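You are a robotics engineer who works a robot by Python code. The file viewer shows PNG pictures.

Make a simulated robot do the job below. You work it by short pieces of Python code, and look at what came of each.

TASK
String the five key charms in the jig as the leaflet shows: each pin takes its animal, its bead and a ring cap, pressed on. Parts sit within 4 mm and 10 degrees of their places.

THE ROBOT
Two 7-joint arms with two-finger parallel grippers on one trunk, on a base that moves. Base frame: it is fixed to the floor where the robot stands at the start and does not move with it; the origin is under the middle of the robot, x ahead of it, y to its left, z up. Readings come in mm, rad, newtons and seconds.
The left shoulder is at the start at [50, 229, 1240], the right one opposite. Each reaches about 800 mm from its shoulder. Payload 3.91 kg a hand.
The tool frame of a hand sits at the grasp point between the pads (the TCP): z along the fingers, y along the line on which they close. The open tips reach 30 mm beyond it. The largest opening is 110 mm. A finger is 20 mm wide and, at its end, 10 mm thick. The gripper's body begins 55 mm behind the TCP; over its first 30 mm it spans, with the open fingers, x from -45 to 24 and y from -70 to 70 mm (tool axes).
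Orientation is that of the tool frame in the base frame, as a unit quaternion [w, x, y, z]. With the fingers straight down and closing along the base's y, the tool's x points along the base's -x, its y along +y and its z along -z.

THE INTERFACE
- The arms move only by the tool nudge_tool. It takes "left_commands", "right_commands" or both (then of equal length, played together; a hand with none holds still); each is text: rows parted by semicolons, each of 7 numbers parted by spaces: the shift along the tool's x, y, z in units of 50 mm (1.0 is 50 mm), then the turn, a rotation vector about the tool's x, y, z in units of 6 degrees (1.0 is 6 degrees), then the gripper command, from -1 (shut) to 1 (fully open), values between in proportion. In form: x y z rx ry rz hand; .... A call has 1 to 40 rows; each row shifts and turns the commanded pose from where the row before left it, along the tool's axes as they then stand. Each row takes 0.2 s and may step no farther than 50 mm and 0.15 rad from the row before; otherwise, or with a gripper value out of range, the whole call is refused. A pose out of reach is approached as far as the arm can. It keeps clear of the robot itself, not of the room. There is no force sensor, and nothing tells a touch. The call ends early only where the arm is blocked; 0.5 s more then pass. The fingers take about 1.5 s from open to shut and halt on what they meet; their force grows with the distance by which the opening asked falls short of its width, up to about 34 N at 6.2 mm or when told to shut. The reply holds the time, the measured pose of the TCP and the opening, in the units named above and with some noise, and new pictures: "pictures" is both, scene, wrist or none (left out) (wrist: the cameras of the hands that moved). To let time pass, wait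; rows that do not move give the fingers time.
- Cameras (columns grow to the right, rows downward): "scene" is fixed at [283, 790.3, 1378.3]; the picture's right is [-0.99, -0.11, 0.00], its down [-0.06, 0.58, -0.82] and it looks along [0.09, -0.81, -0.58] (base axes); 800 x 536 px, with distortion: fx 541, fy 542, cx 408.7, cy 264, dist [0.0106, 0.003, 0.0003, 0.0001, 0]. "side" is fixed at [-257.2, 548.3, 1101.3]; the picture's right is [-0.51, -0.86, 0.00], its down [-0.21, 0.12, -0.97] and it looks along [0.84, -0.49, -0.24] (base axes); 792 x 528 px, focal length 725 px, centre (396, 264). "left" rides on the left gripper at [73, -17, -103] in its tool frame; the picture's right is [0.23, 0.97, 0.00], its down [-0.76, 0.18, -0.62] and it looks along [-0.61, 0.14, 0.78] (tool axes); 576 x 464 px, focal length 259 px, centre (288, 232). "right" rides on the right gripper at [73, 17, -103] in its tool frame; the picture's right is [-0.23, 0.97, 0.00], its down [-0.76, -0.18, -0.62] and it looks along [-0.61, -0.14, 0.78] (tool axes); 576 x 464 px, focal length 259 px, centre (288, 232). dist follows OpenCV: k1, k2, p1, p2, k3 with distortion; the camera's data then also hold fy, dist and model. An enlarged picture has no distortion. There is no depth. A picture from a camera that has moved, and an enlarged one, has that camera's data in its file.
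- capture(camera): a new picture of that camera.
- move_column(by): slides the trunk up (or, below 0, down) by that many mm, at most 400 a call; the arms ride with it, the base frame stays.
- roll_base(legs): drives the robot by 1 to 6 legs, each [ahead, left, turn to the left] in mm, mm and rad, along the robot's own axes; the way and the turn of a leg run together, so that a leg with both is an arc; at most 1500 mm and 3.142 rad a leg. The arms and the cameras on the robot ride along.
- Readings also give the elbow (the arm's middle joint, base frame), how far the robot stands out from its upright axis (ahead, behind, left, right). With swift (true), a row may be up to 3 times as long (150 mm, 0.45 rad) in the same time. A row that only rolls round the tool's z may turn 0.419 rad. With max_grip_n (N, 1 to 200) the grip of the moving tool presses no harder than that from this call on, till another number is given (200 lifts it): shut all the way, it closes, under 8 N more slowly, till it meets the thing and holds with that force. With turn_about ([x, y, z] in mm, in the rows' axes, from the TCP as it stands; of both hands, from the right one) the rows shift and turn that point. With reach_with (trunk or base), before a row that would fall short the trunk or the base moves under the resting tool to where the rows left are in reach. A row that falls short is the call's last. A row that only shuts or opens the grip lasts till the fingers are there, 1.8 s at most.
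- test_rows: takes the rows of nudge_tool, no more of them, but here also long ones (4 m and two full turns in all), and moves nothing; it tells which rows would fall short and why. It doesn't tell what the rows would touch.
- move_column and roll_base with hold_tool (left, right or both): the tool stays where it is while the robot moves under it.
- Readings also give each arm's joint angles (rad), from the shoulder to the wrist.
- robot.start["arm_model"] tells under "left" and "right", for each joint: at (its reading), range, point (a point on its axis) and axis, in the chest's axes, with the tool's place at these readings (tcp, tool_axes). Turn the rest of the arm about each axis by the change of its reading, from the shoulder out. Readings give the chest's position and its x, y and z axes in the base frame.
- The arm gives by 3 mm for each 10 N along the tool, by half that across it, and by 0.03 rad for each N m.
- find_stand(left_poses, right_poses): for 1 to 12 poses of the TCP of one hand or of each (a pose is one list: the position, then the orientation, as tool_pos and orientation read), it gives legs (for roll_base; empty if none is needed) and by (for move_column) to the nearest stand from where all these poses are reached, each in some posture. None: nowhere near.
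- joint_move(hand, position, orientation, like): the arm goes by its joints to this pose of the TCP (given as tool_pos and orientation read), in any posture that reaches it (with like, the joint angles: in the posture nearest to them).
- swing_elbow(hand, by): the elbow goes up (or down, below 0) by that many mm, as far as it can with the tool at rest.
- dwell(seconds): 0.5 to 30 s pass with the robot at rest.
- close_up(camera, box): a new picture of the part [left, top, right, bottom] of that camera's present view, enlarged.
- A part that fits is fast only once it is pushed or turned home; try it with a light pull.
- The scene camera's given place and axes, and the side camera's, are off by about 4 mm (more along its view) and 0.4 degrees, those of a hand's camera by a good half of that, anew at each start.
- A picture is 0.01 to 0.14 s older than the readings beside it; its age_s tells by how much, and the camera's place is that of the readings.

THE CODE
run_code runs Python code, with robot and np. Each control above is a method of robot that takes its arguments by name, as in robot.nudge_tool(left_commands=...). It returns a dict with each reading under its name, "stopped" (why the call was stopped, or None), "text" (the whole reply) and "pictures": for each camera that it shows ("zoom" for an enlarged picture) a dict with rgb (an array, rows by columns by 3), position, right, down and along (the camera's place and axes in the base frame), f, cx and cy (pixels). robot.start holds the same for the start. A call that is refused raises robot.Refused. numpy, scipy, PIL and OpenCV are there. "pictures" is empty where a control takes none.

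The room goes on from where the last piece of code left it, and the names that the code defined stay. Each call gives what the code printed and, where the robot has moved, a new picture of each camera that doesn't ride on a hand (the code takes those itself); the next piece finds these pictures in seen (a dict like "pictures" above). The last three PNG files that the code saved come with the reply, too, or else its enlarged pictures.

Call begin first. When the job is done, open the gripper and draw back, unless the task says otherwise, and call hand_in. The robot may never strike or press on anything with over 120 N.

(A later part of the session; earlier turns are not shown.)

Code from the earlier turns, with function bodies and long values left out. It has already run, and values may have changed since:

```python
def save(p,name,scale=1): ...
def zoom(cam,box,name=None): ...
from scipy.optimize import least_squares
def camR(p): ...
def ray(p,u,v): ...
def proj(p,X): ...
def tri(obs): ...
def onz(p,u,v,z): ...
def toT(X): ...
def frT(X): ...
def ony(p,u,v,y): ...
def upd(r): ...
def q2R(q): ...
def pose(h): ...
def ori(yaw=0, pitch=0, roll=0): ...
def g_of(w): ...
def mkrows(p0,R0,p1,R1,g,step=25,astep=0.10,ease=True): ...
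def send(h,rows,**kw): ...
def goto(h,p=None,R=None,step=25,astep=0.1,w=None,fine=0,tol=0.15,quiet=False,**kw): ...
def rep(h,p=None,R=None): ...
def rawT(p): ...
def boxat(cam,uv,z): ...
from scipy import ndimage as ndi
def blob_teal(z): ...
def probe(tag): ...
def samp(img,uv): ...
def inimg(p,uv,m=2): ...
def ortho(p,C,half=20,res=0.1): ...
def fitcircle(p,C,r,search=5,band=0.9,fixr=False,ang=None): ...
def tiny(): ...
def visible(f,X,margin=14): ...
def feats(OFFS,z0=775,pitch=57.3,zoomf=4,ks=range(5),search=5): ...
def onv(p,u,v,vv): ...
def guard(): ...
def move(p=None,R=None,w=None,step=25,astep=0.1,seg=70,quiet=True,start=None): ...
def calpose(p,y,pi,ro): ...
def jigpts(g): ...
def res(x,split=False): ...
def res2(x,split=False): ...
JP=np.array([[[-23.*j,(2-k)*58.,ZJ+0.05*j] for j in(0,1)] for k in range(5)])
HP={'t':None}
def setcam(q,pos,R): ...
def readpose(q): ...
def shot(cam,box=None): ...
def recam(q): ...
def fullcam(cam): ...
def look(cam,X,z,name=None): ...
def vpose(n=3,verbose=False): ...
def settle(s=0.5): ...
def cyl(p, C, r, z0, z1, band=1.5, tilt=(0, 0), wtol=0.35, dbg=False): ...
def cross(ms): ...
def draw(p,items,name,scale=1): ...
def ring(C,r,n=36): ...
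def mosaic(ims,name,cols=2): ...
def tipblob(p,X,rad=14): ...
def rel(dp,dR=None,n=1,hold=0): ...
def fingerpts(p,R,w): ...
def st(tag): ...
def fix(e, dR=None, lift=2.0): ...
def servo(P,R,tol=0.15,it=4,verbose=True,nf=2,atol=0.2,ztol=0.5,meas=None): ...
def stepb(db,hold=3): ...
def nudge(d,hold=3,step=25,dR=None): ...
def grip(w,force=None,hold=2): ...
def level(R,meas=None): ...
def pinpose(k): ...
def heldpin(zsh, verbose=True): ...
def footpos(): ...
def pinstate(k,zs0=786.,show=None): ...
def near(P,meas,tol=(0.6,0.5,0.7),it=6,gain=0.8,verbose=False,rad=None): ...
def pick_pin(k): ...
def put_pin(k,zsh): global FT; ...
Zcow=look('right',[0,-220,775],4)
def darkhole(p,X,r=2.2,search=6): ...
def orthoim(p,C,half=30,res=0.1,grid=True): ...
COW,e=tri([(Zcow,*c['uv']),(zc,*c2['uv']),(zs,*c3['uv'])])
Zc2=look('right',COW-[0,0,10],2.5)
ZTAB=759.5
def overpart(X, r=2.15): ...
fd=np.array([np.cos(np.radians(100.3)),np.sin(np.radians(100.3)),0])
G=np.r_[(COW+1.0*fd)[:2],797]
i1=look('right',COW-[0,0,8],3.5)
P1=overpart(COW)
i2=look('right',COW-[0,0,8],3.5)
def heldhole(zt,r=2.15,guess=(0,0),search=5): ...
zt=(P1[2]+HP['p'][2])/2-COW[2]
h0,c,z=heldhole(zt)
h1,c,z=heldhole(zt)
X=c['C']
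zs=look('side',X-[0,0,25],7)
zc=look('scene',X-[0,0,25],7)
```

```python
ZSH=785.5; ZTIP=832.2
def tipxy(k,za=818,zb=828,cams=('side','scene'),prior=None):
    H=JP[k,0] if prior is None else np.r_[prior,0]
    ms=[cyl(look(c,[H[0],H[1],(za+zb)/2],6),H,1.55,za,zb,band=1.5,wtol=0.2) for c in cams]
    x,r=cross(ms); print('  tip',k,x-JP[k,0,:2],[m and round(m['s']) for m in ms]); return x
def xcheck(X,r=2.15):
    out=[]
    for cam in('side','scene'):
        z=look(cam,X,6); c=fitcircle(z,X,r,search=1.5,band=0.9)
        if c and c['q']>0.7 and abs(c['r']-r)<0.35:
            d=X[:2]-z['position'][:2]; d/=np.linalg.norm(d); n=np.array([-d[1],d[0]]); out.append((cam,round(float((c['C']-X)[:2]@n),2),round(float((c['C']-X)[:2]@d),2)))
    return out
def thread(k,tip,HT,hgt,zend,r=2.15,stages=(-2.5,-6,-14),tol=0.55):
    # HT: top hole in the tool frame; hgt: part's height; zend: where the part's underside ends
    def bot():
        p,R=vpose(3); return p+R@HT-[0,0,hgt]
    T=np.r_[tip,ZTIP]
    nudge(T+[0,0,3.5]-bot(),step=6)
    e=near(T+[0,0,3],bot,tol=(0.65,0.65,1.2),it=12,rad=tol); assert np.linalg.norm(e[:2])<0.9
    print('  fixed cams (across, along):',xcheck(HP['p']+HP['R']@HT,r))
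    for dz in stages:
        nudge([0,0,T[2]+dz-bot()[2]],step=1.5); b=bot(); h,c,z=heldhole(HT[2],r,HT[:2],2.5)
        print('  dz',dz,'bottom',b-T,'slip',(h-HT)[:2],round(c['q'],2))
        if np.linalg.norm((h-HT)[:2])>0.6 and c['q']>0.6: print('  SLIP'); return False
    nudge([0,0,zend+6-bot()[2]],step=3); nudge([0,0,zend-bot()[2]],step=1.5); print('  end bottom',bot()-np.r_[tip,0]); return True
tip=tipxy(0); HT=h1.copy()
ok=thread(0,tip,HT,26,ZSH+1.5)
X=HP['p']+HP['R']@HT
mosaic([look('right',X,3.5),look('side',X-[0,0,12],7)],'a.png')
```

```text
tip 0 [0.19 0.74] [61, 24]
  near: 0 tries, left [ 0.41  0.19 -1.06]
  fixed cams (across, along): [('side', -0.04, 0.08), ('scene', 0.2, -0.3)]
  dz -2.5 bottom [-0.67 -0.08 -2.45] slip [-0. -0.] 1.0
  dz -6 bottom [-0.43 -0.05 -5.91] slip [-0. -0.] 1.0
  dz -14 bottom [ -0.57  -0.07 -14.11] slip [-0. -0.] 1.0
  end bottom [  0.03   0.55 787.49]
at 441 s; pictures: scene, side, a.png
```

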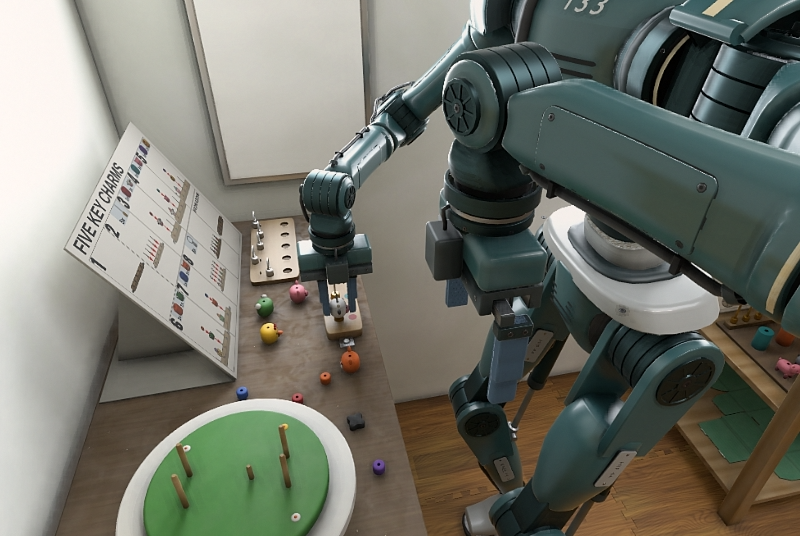

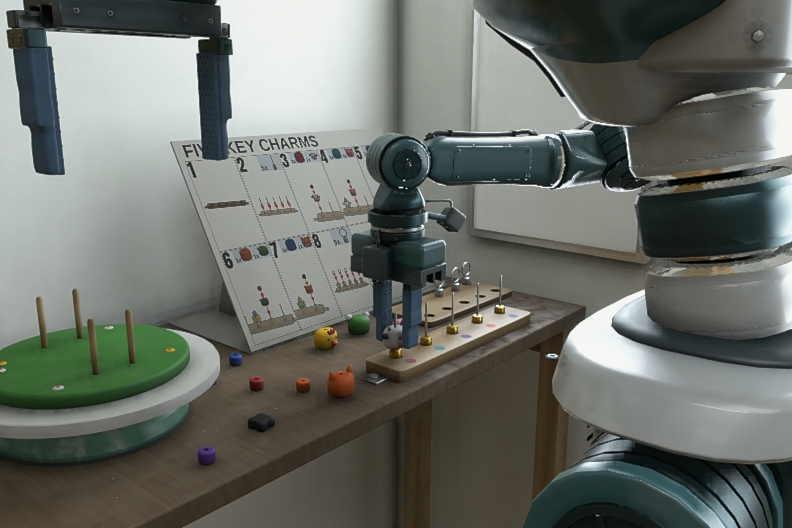

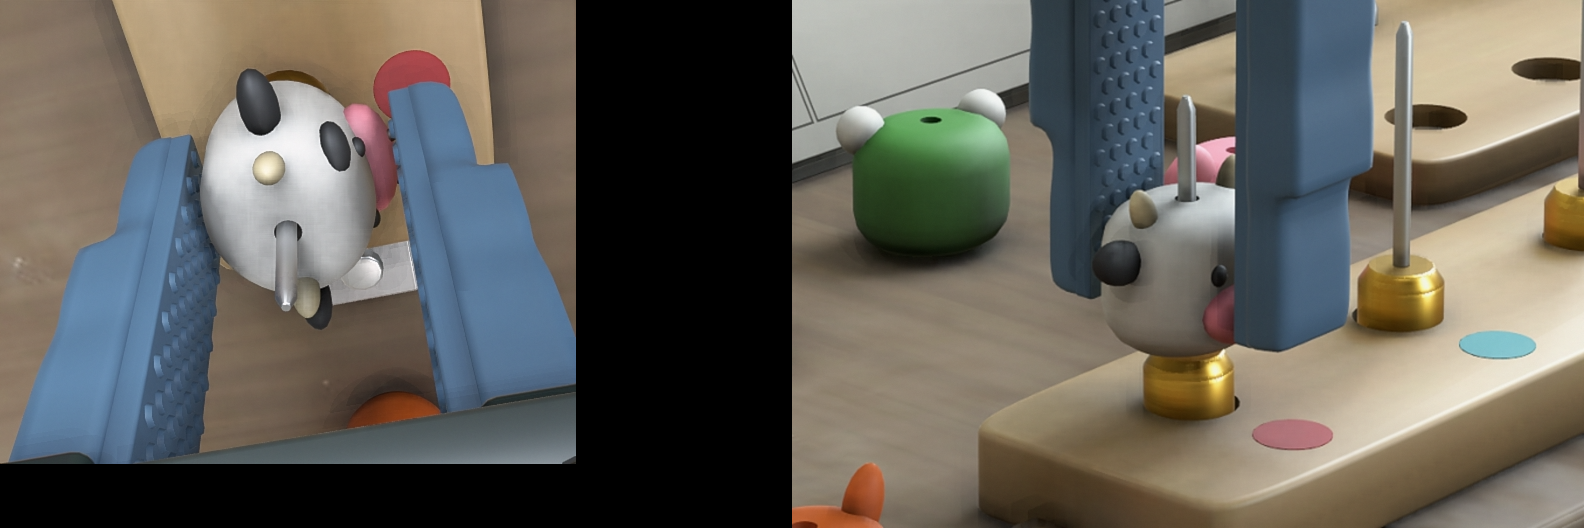

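```python
nudge([0,0,-1.6],step=1); print(vpose(3)[0][2]-HT[2]-26); grip(46,hold=3); settle()
nudge([0,0,20],step=4,hold=0); move([0,116,885],ori(90),step=15); move([0,140,885],ori(0)); settle(); vpose(3,True)
X=np.r_[JP[0,0,:2],ZSH+26]; i1=look('right',X,4); i2=look('side',X-[0,0,5],7)
move([120,270,900],ori(0),w=34); settle(); rep('right')
B1=look('right',[90,270,770],1.7)
mosaic([orthoim(i1,X-[0,0,6]),i2,B1,look('scene',[70,270,770],4)],'a.png')
```

```text
785.8234501593264
vpose n 3 p [ -0.37 140.85 884.26] d [-0.05 -0.15 -0.07] rms 0.001
right T[119.1 270.1 899.5] w=34.5 elbow[ -72.   36. 1061.] t=453
at 453 s; pictures: scene, side, a.png
```

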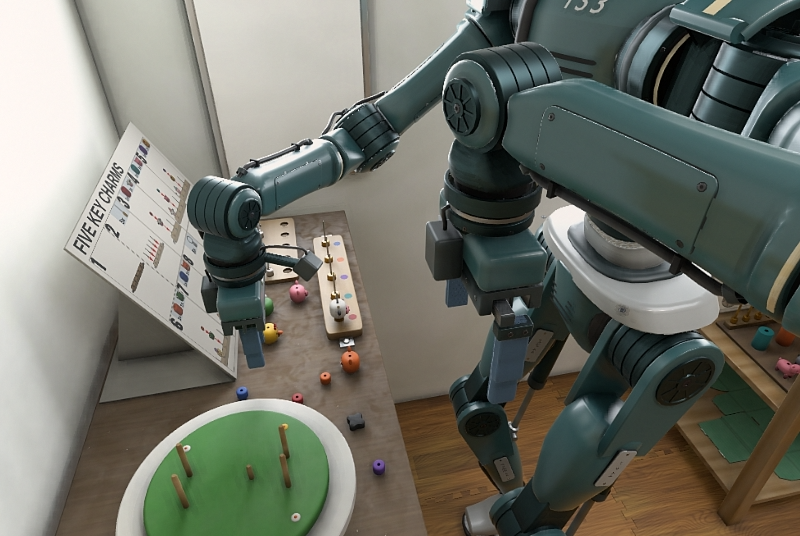

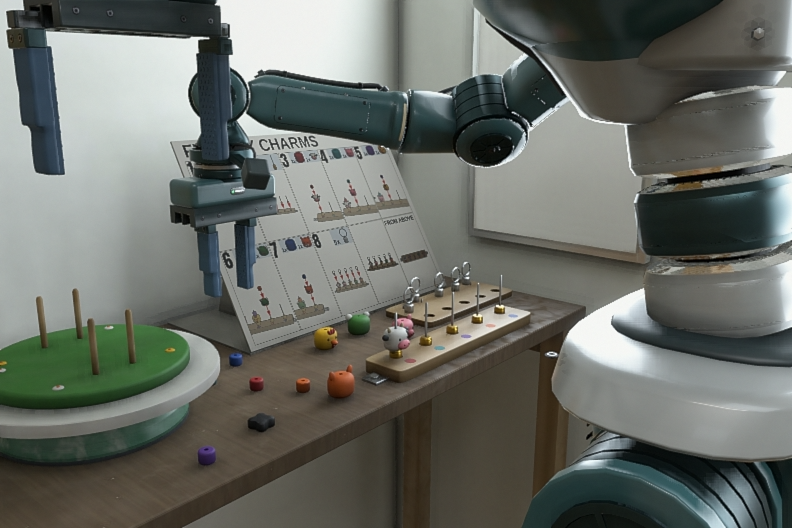

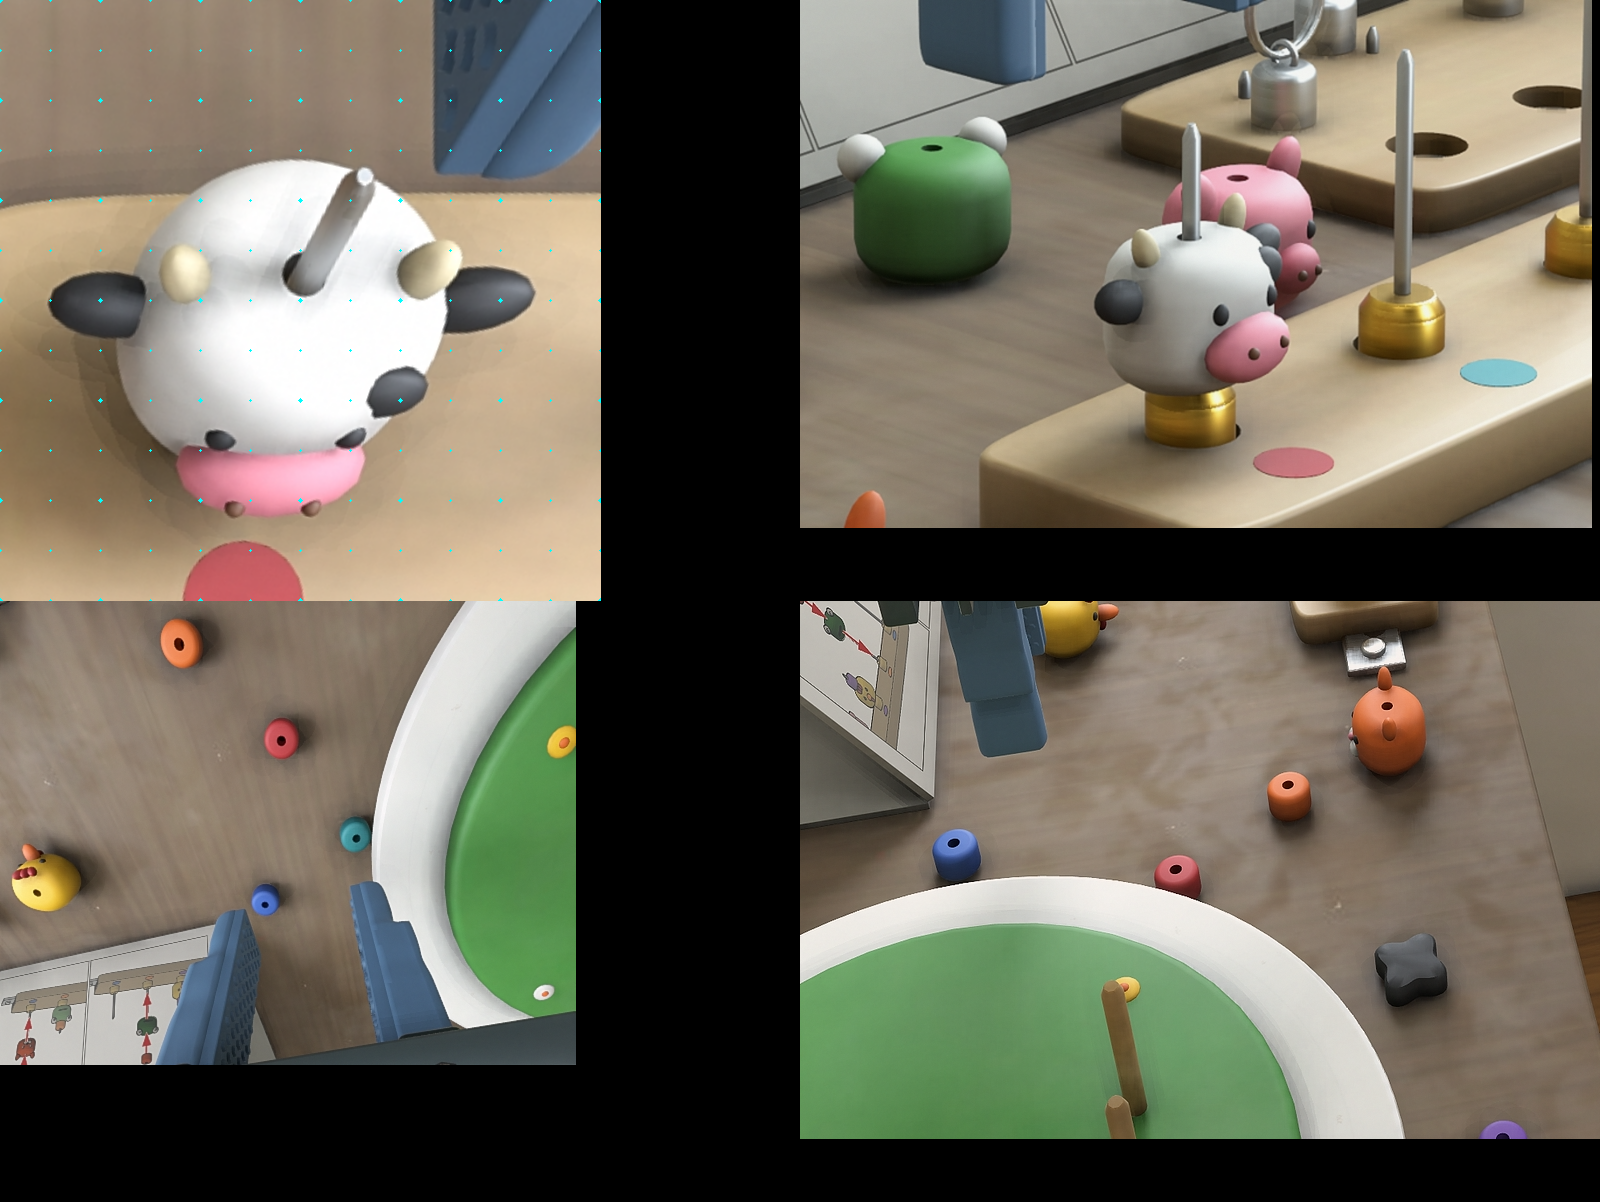

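```python
BE={}
for n,uv in dict(orange=(179,43),red=(281,140),teal=(356,237),blue=(265,303)).items():
    X=onz(B1,*uv,773); z=look('right',X,6); c=fitcircle(z,X,2.15,search=3,band=0.7); ob=[(z,*c['uv'])]
    co=fitcircle(z,c['C']-[0,0,3],8,search=2,band=1)
    for cam in('scene','side'):
        if n=='teal': continue
        zz=look(cam,X,6); c2=fitcircle(zz,c['C'],2.15,search=5,band=1.0)
        if c2 and c2['q']>0.7: ob.append((zz,*c2['uv']))
    if len(ob)>1: X,e=tri(ob)
    else: X,e=c['C'],None
    BE[n]=X; print(n,X,e,'hole r',round(c['r'],2),'outer',round(co['r'],2))
Fs=shot('side');Fc=shot('scene');Fr=shot('right')
# turntable rim
rimR=[(372,290),(376,220),(392,160),(425,85),(478,5),(385,340),(410,395)]
rimC=[(10,332),(100,297),(245,275),(360,284),(470,330),(550,410),(603,530)]
zc=look('scene',[70,270,770],4)
def rs(x):
    P=[onz(B1,*uv,x[2]) for uv in rimR]+[onz(zc,*uv,x[2]) for uv in rimC]
    return [np.hypot(p[0]-x[0],p[1]-x[1])-x[3] for p in P]
s=least_squares(rs,[100,440,810,140]); print(s.x,s.fun); TT=s.x
for a,b in [((283,425),(128,311)),((283,455),(91,320)),((179,445),(76,290)),((174,476),(39,297))]: print('peg',tri([(Fc,*a),(Fs,*b)]))
print('teal to rim',np.linalg.norm(BE['teal'][:2]-TT[:2])-TT[3],'red to rim',np.linalg.norm(BE['red'][:2]-TT[:2])-TT[3])
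zs=look('side',[100,290,780],4)
mosaic([draw(zs,[(ring(TT[:3],TT[3],200),(255,0,0))],None),look('side',BE['red']-[0,0,6],16)],'a.png')
```

```text
orange [ 35.02 237.5  772.88] [0.34, 0.38, 0.28] hole r 2.15 outer 7.98
red [ 78.32 269.64 772.89] [0.29, 0.22, 0.34] hole r 2.15 outer 8.1
teal [130.8  296.95 773.  ] None hole r 2.15 outer 7.78
blue [156.64 239.44 772.85] [0.28, 0.14, 0.41] hole r 2.13 outer 7.73
[146.44 430.1  816.1  131.2 ] [ 0.7   0.24 -0.26 -0.75 -1.9  -0.39  2.8  -2.48 -1.15 -0.22  1.69  1.81  0.15 -0.24]
peg (array([ 88.69, 410.43, 886.21]), [0.87, 0.87])
peg (array([ 89.91, 447.78, 885.49]), [0.04, 0.04])
peg (array([197.75, 409.84, 885.3 ]), [0.65, 0.65])
peg (array([197.91, 448.36, 886.24]), [0.49, 0.49])
teal to rim 2.8608193729036486 red to rim 43.11000410788651
at 453 s; pictures: a.png
```

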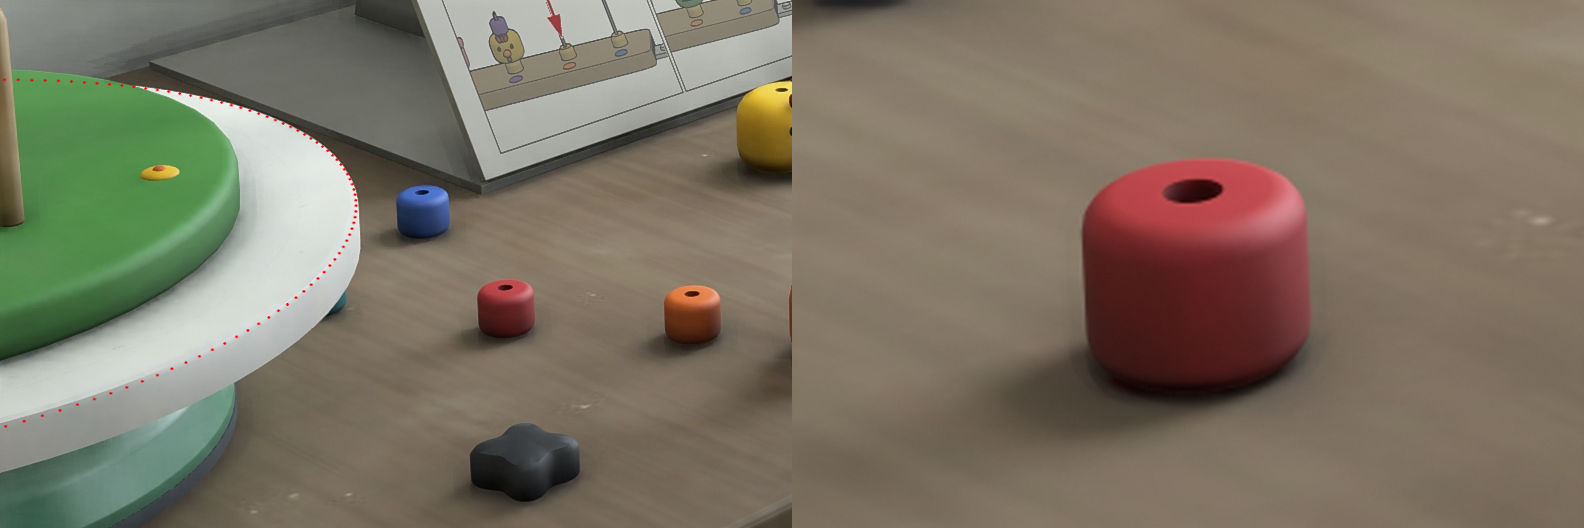

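```python
SC=fullcam('scene');SD=fullcam('side')
LBL=onz(zs,484,181,762); print('BL',LBL)
LTL,e=tri([(SC,65,249),(SD,171,142)]);print(LTL,e)
zc=look('scene',[170,-200,780],6); zz=look('side',[300,-200,1020],6); zc2=look('scene',[300,-200,1020],6)
def boxpts(x0,x1,y0,y1,z0,z1,s=3):
    g=[np.linspace(a,b,max(2,int(np.ceil((b-a)/s))+1)) for a,b in((x0,x1),(y0,y1),(z0,z1))]
    return np.stack(np.meshgrid(*g,indexing='ij'),-1).reshape(-1,3)
def handpts(w):
    P={}
    P['finger']=np.vstack([boxpts(-10,10,w/2,w/2+10.5,6,30,2.5),boxpts(-10.5,10.5,w/2,w/2+16,-55,6,2.5)]); P['finger']=np.vstack([P['finger'],P['finger']*[1,-1,1]])
    P['body']=np.vstack([boxpts(-24,24,-70,70,-85,-55,5),boxpts(-45,0,-70,70,-85,-55,5),boxpts(-60,45,-60,60,-135,-85,8)])
    P['cam']=boxpts(55,105,-8,42,-135,-85,8)
    return P
def obst(X):
    d={}; r=np.hypot(X[:,0]-TT[0],X[:,1]-TT[1]); z=X[:,2]
    def cylD(r,R,z0,z1): 
        a=r-R;b=np.maximum(z0-z,z-z1); return np.where((a<0)&(b<0),np.maximum(a,b),np.hypot(np.maximum(a,0),np.maximum(b,0)))
    d['plate']=cylD(r,TT[3]+1,802,817); d['green']=cylD(r,108,816,832); d['foot']=cylD(r,95,759,805)
    d['pegs']=np.min([cylD(np.hypot(X[:,0]-a,X[:,1]-b),4,830,887) for a,b in((89,410),(90,448),(198,410),(198,448))],0)
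    t=np.array([LTL[0]-LBL[0],LTL[2]-LBL[2]]);t/=np.linalg.norm(t); dl=(LBL[0]-X[:,0])*t[1]+(z-LBL[2])*t[0]
    d['leaflet']=np.where(X[:,1]<LBL[1],dl,np.hypot(np.maximum(dl,0),X[:,1]-LBL[1])); d['wall']=X[:,1]+324; d['table']=z-ZTAB
    return d
def clear(p,R,w,lim=25):
    out=[]
    for n,P in handpts(w).items():
        for o,d in obst(np.array(p)+P@R.T).items():
            if d.min()<lim: out.append('%s-%s %.1f'%(n,o,d.min()))
    return out
print(clear([78.3,269.6,792.5],ori(0),28)); print(clear([78.3,269.6,792.5],ori(67),28))
print('blue',clear([156.6,239.4,792.5],ori(0),28),clear([156.6,239.4,792.5],ori(30),28))
print('cap5',clear([135,-222,802],ori(-90),26))
pl=[np.array([LBL+(LTL-LBL)*a+[0,-b,0] for a in np.linspace(0,1,20)]) for b in(0,430)]
mosaic([draw(zc,[(p,(255,0,0)) for p in pl],None),draw(zc2,[(p,(255,0,0)) for p in pl],None)],'a.png')
```

```text
BL [172.96 202.67 762.  ]
[ 316.1   208.52 1023.01] [1.0, 1.0]
['finger-plate 10.5', 'finger-table 3.0', 'body-green 15.5']
['finger-table 3.0']
blue ['finger-leaflet 13.5', 'finger-table 3.0', 'body-green 20.0', 'body-leaflet 16.0'] ['finger-leaflet 15.1', 'finger-table 3.0', 'body-green 15.5', 'body-leaflet -9.4']
cap5 ['finger-leaflet 17.5', 'finger-table 12.5', 'body-leaflet 17.6']
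at 453 s; pictures: a.png
```

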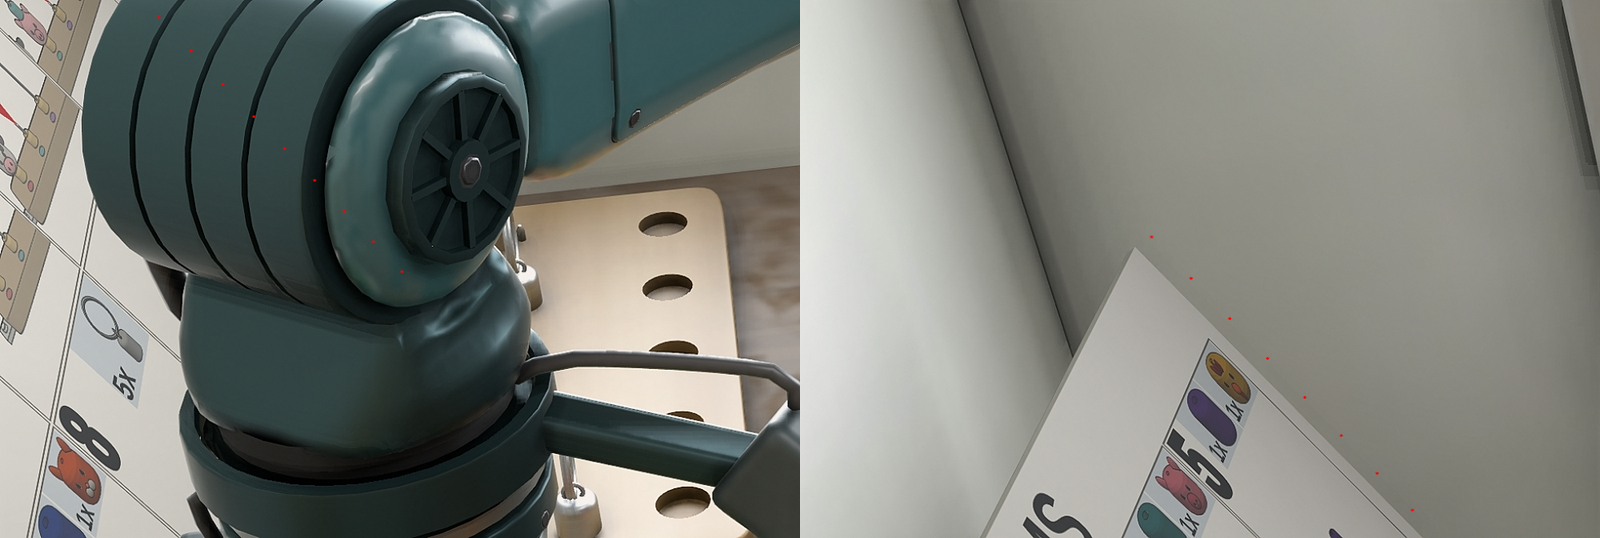

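```python
ZHI=900
def pick(X,yaw,ztcp,w,force=10,off=(0,0),wrange=None,R=None):
    X=np.array(X,float); R=ori(yaw) if R is None else R; G=np.array([X[0]+off[0],X[1]+off[1],ztcp])
    print('  clear',clear(G,R,w)); p,Rc=pose('right')
    if p[2]<ZHI-5: move([p[0],p[1],ZHI],Rc)
    move([G[0],G[1],ZHI],R,w=w); zh=X[2]+30+18; move([G[0],G[1],zh],R,step=15); settle(); level(R)
    near([G[0],G[1],zh],lambda:overpart(X),tol=(1,1,1.5)); nudge(G-overpart(X),step=6)
    near(G,lambda:overpart(X),tol=(0.9,0.9,0.8)); P1=overpart(X); i1=look('right',X-[0,0,5],3.5)
    wd=grip(0,force,6); settle(); i2=look('right',X-[0,0,5],3.5); zt=(P1[2]+HP['p'][2])/2-X[2]
    h0,c,z=heldhole(zt); print('  grip',wd,'hole in tool',h0,round(c['r'],2),round(c['q'],2))
    if wrange: assert wrange[0]<wd<wrange[1]
    nudge([0,0,10],step=4,hold=0); move([G[0],G[1],ZHI],R,step=15)
    return h0,i1,i2
def hover(k,yaw,h0,hgt,show='a.png'):
    v=JP[k,0,1]; R=ori(yaw); zt=h0[2]
    move([0,v,ZHI],R); o=R@np.r_[h0[:2],0]; move([-o[0],v-o[1],ZTIP+hgt+zt+9],R,step=10); settle()
    level(R,lambda:vpose(3)); vpose(3,True)
    h1,c,z=heldhole(zt,guess=h0[:2],search=3); X=c['C']; print('  held',h1,round(c['r'],2),round(c['q'],2),'check',xcheck(X))
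    zs=look('side',X-[0,0,18],7); zc=look('scene',X-[0,0,18],7)
    ims=[z,orthoim(z,X-[0,0,3],23),draw(zs,[(X,(255,0,0)),(X-[0,0,hgt],(0,255,0))],None)[:,140:-140],draw(zc,[(X,(255,0,0)),(X-[0,0,hgt],(0,255,0))],None)[:,140:-140]]
    if show: mosaic(ims,show)
    return h1
ZB=772.9
for n in BE: BE[n][2]=ZB
h0,i1,i2=pick(BE['red'],30,792.5,30,wrange=(14,17))
move([40,200,ZHI],ori(0))
h1=hover(0,-70,h0,13.4); rep('right')
```

```text
clear ['finger-plate 16.2', 'finger-table 3.0', 'body-green 15.5']
  near: 1 tries, left [-0.2   0.64 -0.05]
  near: 1 tries, left [0.28 0.12 0.33]
  grip 15.6 hole in tool [-0.27  0.17 19.27] 2.14 0.98
vpose n 1 p [ -1.4  116.85 874.88] d [ 0. -0. -0.] rms 0.0
  held [-0.28  0.17 19.27] 2.12 1.0 check [('side', -0.42, -2.91), ('scene', 0.08, -1.22)]
right T[ -0.99 116.33 875.  ] w=15.6 elbow[-158. -135. 1021.] t=473
at 473 s; pictures: scene, side, a.png
```

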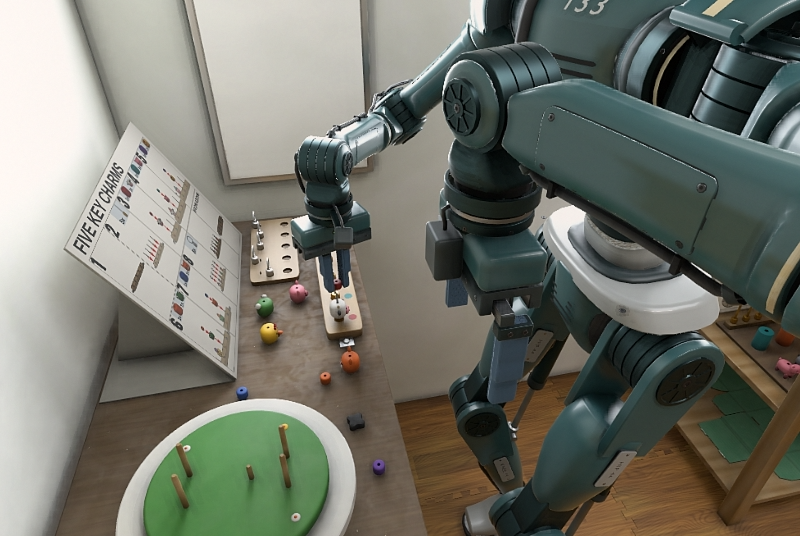

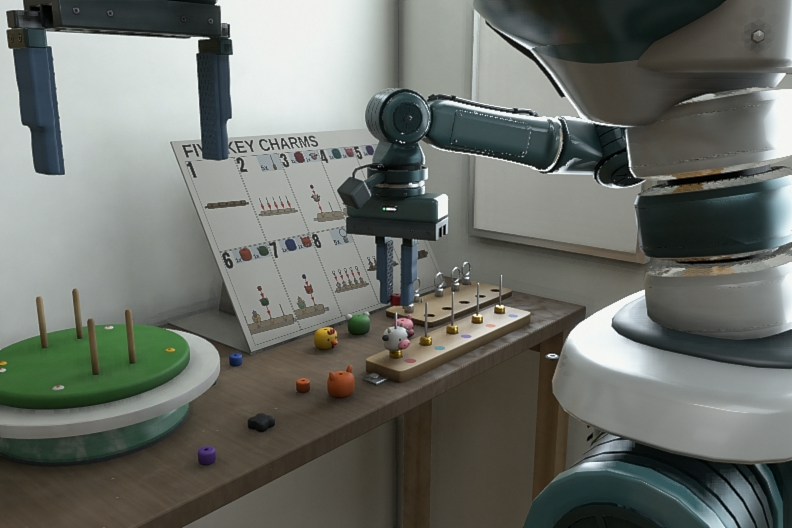

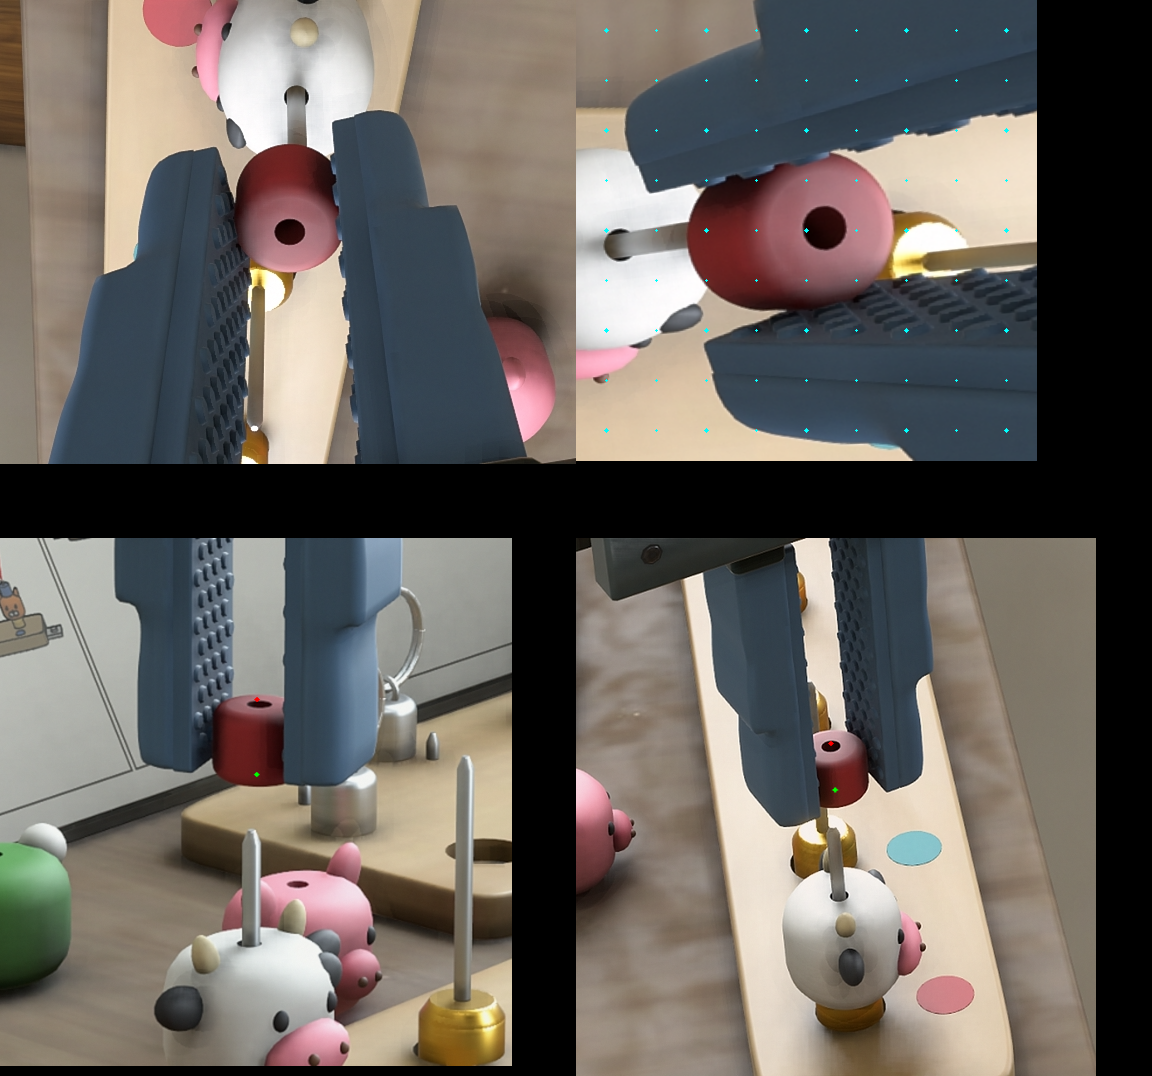

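```python
def partpos(HT,r=2.15,fixed=True):
    shot('right',[0,0,96,77]); X=HP['p']+HP['R']@HT
    if fixed:
        ob=[]
        for cam,sr in(('scene',3),('side',5)):
            z=look(cam,X,6); c=fitcircle(z,X,r,search=sr,band=0.9)
            if c and c['q']>0.75 and abs(c['r']-r)<0.35: ob.append((z,*c['uv']))
        if len(ob)==2:
            Y,e=tri(ob)
            if max(e)<0.3 and np.linalg.norm(Y-X)<2.5: return Y,'fixed'
    p,R=vpose(5); return p+R@HT,'hand%s'%HP['vis']
def thread(k,tip,HT,hgt,zend,r=2.15,stages=(-2.5,-6),tol=0.55):
    src=[None]
    def bot(fixed=True):
        X,src[0]=partpos(HT,r,fixed); return X-[0,0,hgt]
    T=np.r_[tip,ZTIP]
    nudge(T+[0,0,3.5]-bot(),step=6)
    e=near(T+[0,0,3],bot,tol=(0.65,0.65,1.2),it=12,rad=tol); print('  by',src[0]); assert np.linalg.norm(e[:2])<0.9
    b=T+[0,0,3]-e
    for dz in stages:
        nudge([0,0,T[2]+dz-b[2]],step=1.5); b=bot(); h,c,z=heldhole(HT[2],r,HT[:2],2.5)
        print('  dz',dz,'bottom',b-T,src[0],'slip',(h-HT)[:2],round(c['q'],2))
        if np.linalg.norm((h-HT)[:2])>0.6 and c['q']>0.6: print('  SLIP'); return False
    d=zend-b[2]
    if d<-10: nudge([0,0,d+6],step=3); d=zend-bot(False)[2]
    nudge([0,0,d],step=1.5); print('  end bottom',bot(False)-np.r_[tip,0]); return True
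tip=tipxy(0,819,828); HT=h1.copy(); print(partpos(HT))
ok=thread(0,tip,HT,13.4,ZSH+26+4.5)
X=HP['p']+HP['R']@HT
mosaic([look('right',X,3.5),look('side',X-[0,0,12],7)],'a.png')
```

```text
tip 0 [0.22 0.32] [82, 29]
(array([ -1.15, 116.12, 854.5 ]), 'fixed')
  near: 2 tries, left [ 0.15 -0.    0.64]
  by fixed
  dz -2.5 bottom [-0.18 -0.26 -2.26] fixed slip [-0.  0.] 1.0
  dz -6 bottom [-0.47 -0.99 -5.73] fixed slip [-0.  0.] 1.0
  end bottom [ -0.1   -0.88 815.23]
at 482 s; pictures: scene, side, a.png
```

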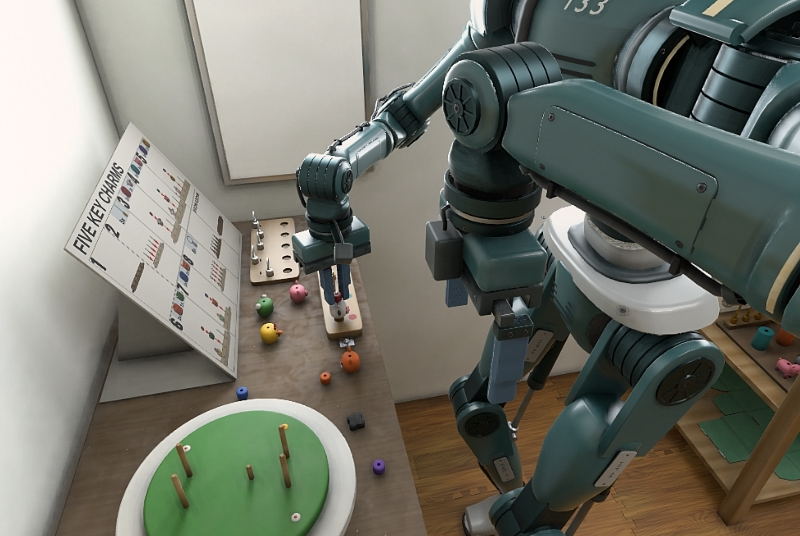

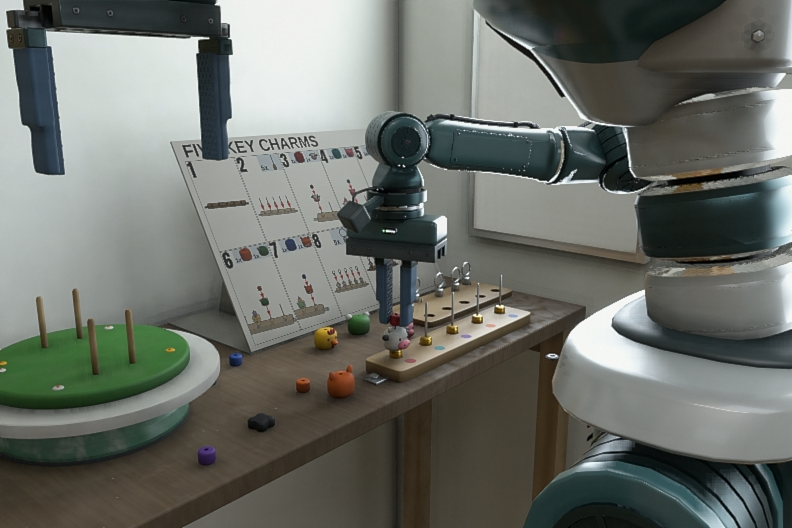

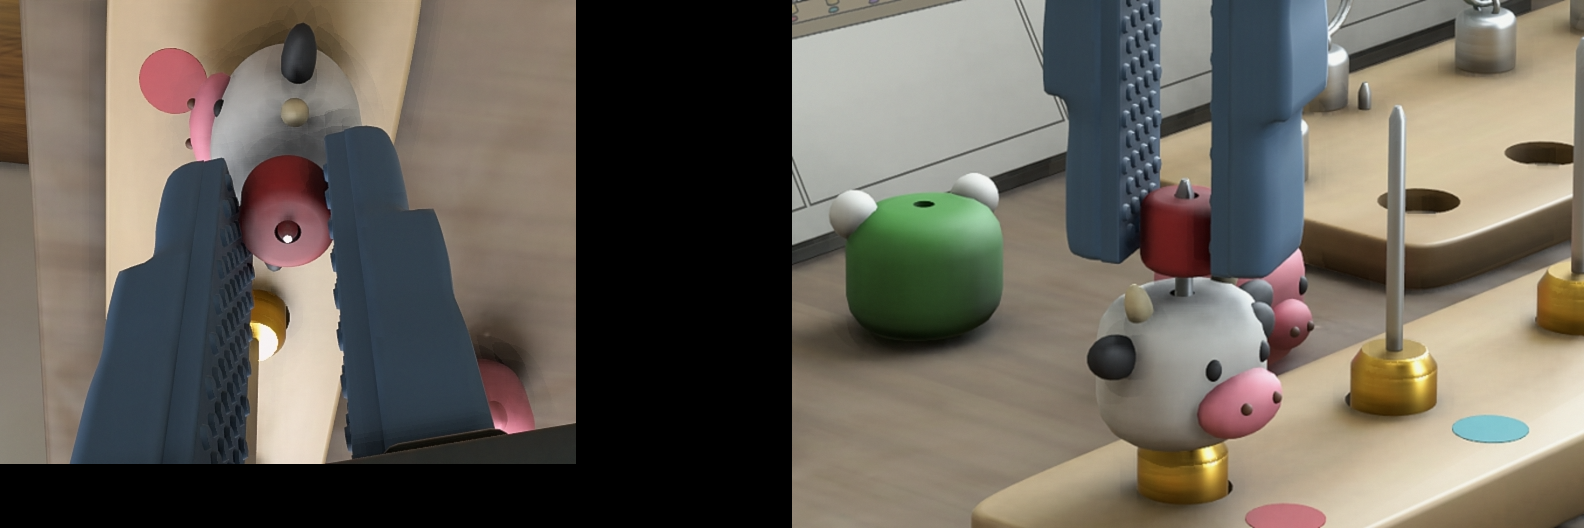

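```python
def release(w,k,R):
    grip(w,hold=3); settle(); nudge([0,0,20],step=4,hold=0); p,_=pose('right'); move([p[0],p[1],ZHI],R,step=15)
release(28,0,ori(-70))
move([0,116,ZHI],ori(0),w=52)
AN={'pig':np.array([59.,32,785.6]),'frog':np.array([117.,59,785.6]),'chick':np.array([110.,131,785.6]),'fox':np.array([-11.,221,785.6])}
def survey(n,P):
    move(P,ori(0)); settle(); vpose(3); X=AN[n]; z=look('right',X,5); c=fitcircle(z,X,2.15,search=6,band=0.7); ob=[(z,*c['uv'])]
    for cam in('scene','side'):
        zz=look(cam,X,6); c2=fitcircle(zz,c['C'],2.15,search=4,band=1.0)
        if c2 and c2['q']>0.7 and abs(c2['r']-2.1)<0.3: ob.append((zz,*c2['uv']))
    Y,e=tri(ob) if len(ob)>1 else (c['C'],None); print(n,Y,e,round(c['r'],2),round(c['q'],2)); AN[n]=Y
    return z
ZA={}
for n in('pig','frog','chick'): ZA[n]=survey(n,[AN[n][0]+55,AN[n][1]-16,905])
mosaic([orthoim(ZA[n],AN[n]-[0,0,8],25) for n in('pig','frog','chick')]+[look('side',[0,116,815],9)[ 'rgb'][:,146:-146]],'a.png')
```

```text
vpose: no features
pig [ 64.74  27.66 785.44] [0.11, 0.11] 2.15 1.0
vpose: no features
frog [122.66  53.26 785.3 ] [0.38, 0.41, 0.23] 2.13 1.0
vpose: no features
chick [103.68 127.81 785.6 ] None 2.07 0.61
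at 495 s; pictures: scene, side, a.png
```

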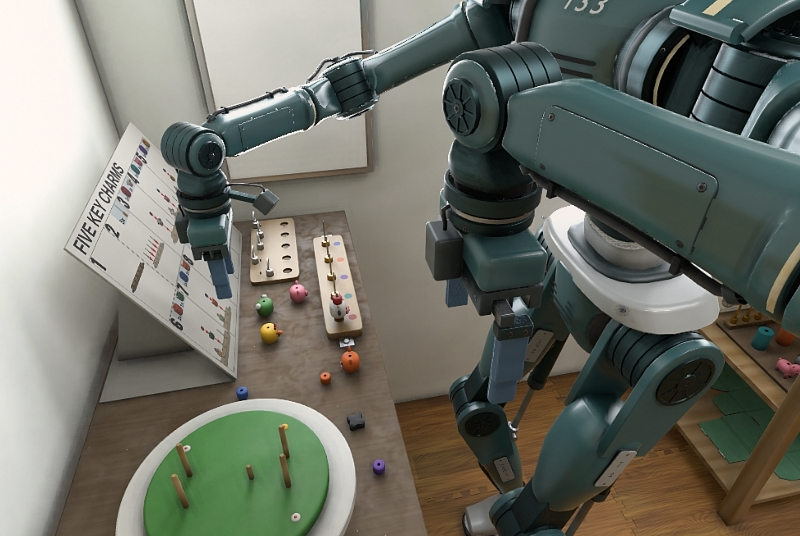

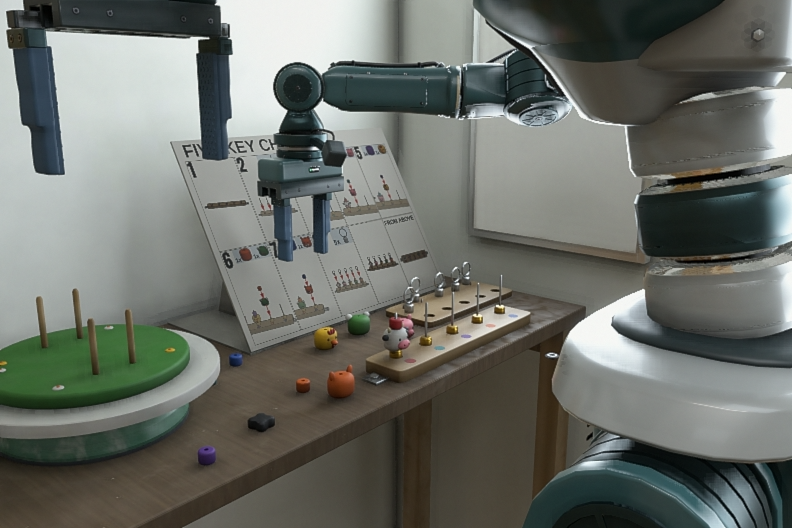

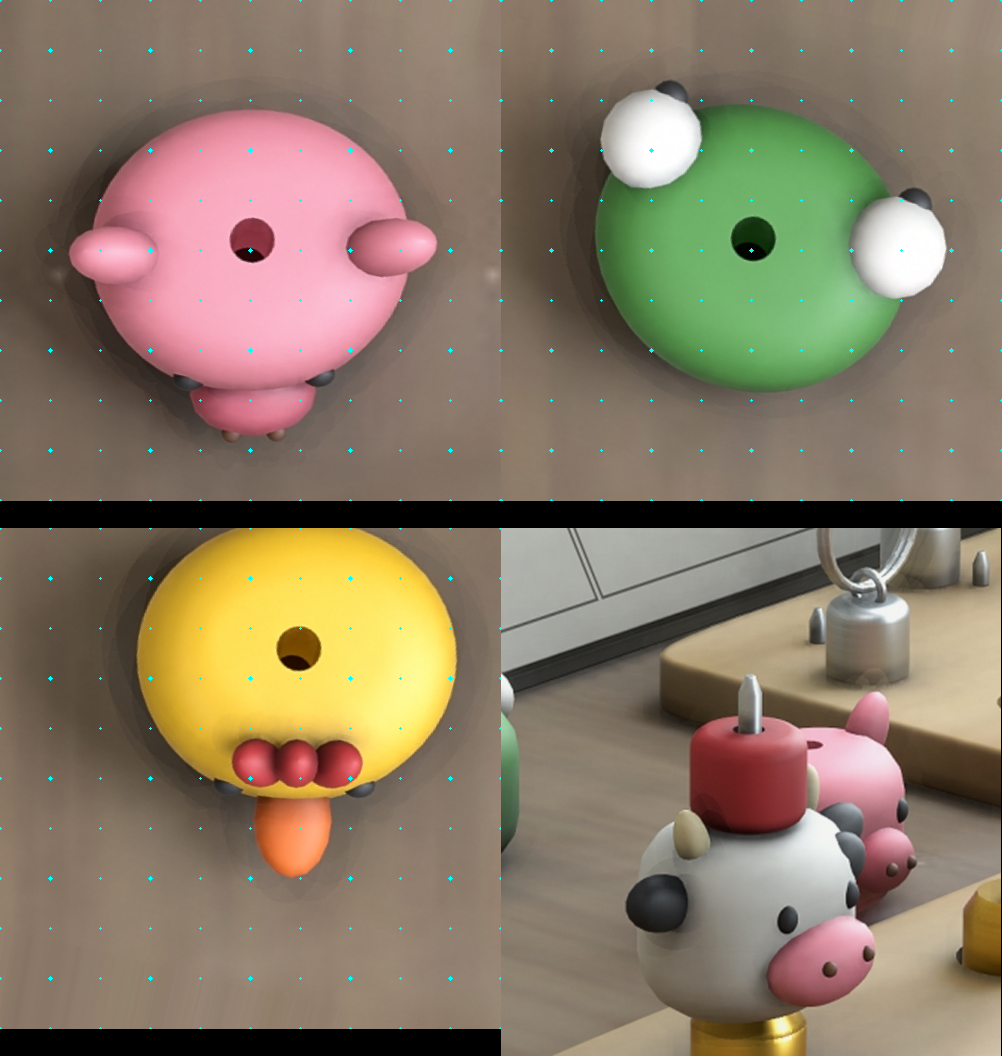

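```python
AN['chick']=np.array([116.0,123.0,785.5]); AN['pig'][2]=785.5; AN['frog'][2]=785.5
move([80,50,ZHI],ori(-88.6),w=42)
h0,i1,i2=pick(AN['pig'],-88.6,797,42,force=12,off=(-3.0,0),wrange=(28,37))
h1=hover(1,-90,h0,26); rep('right'); mosaic([i1,i2],'b.png')
```

```text
clear ['finger-table 7.5']
  near: 1 tries, left [ 0.27 -0.85 -0.43]
  near: 5 tries, left [ 0.23  0.56 -0.42]
  grip 31.4 hole in tool [-0.12  2.46 12.03] 2.16 1.0
vpose n 1 p [ -2.52  59.74 878.57] d [ 0.  0. -0.] rms 0.0
  held [-0.11  2.47 12.03] 2.15 1.0 check [('side', -0.11, -1.02), ('scene', 0.3, -0.59)]
right T[ -2.34  59.8  878.2 ] w=31.4 elbow[-188. -177. 1038.] t=519
at 519 s; pictures: scene, side, a.png, b.png
```

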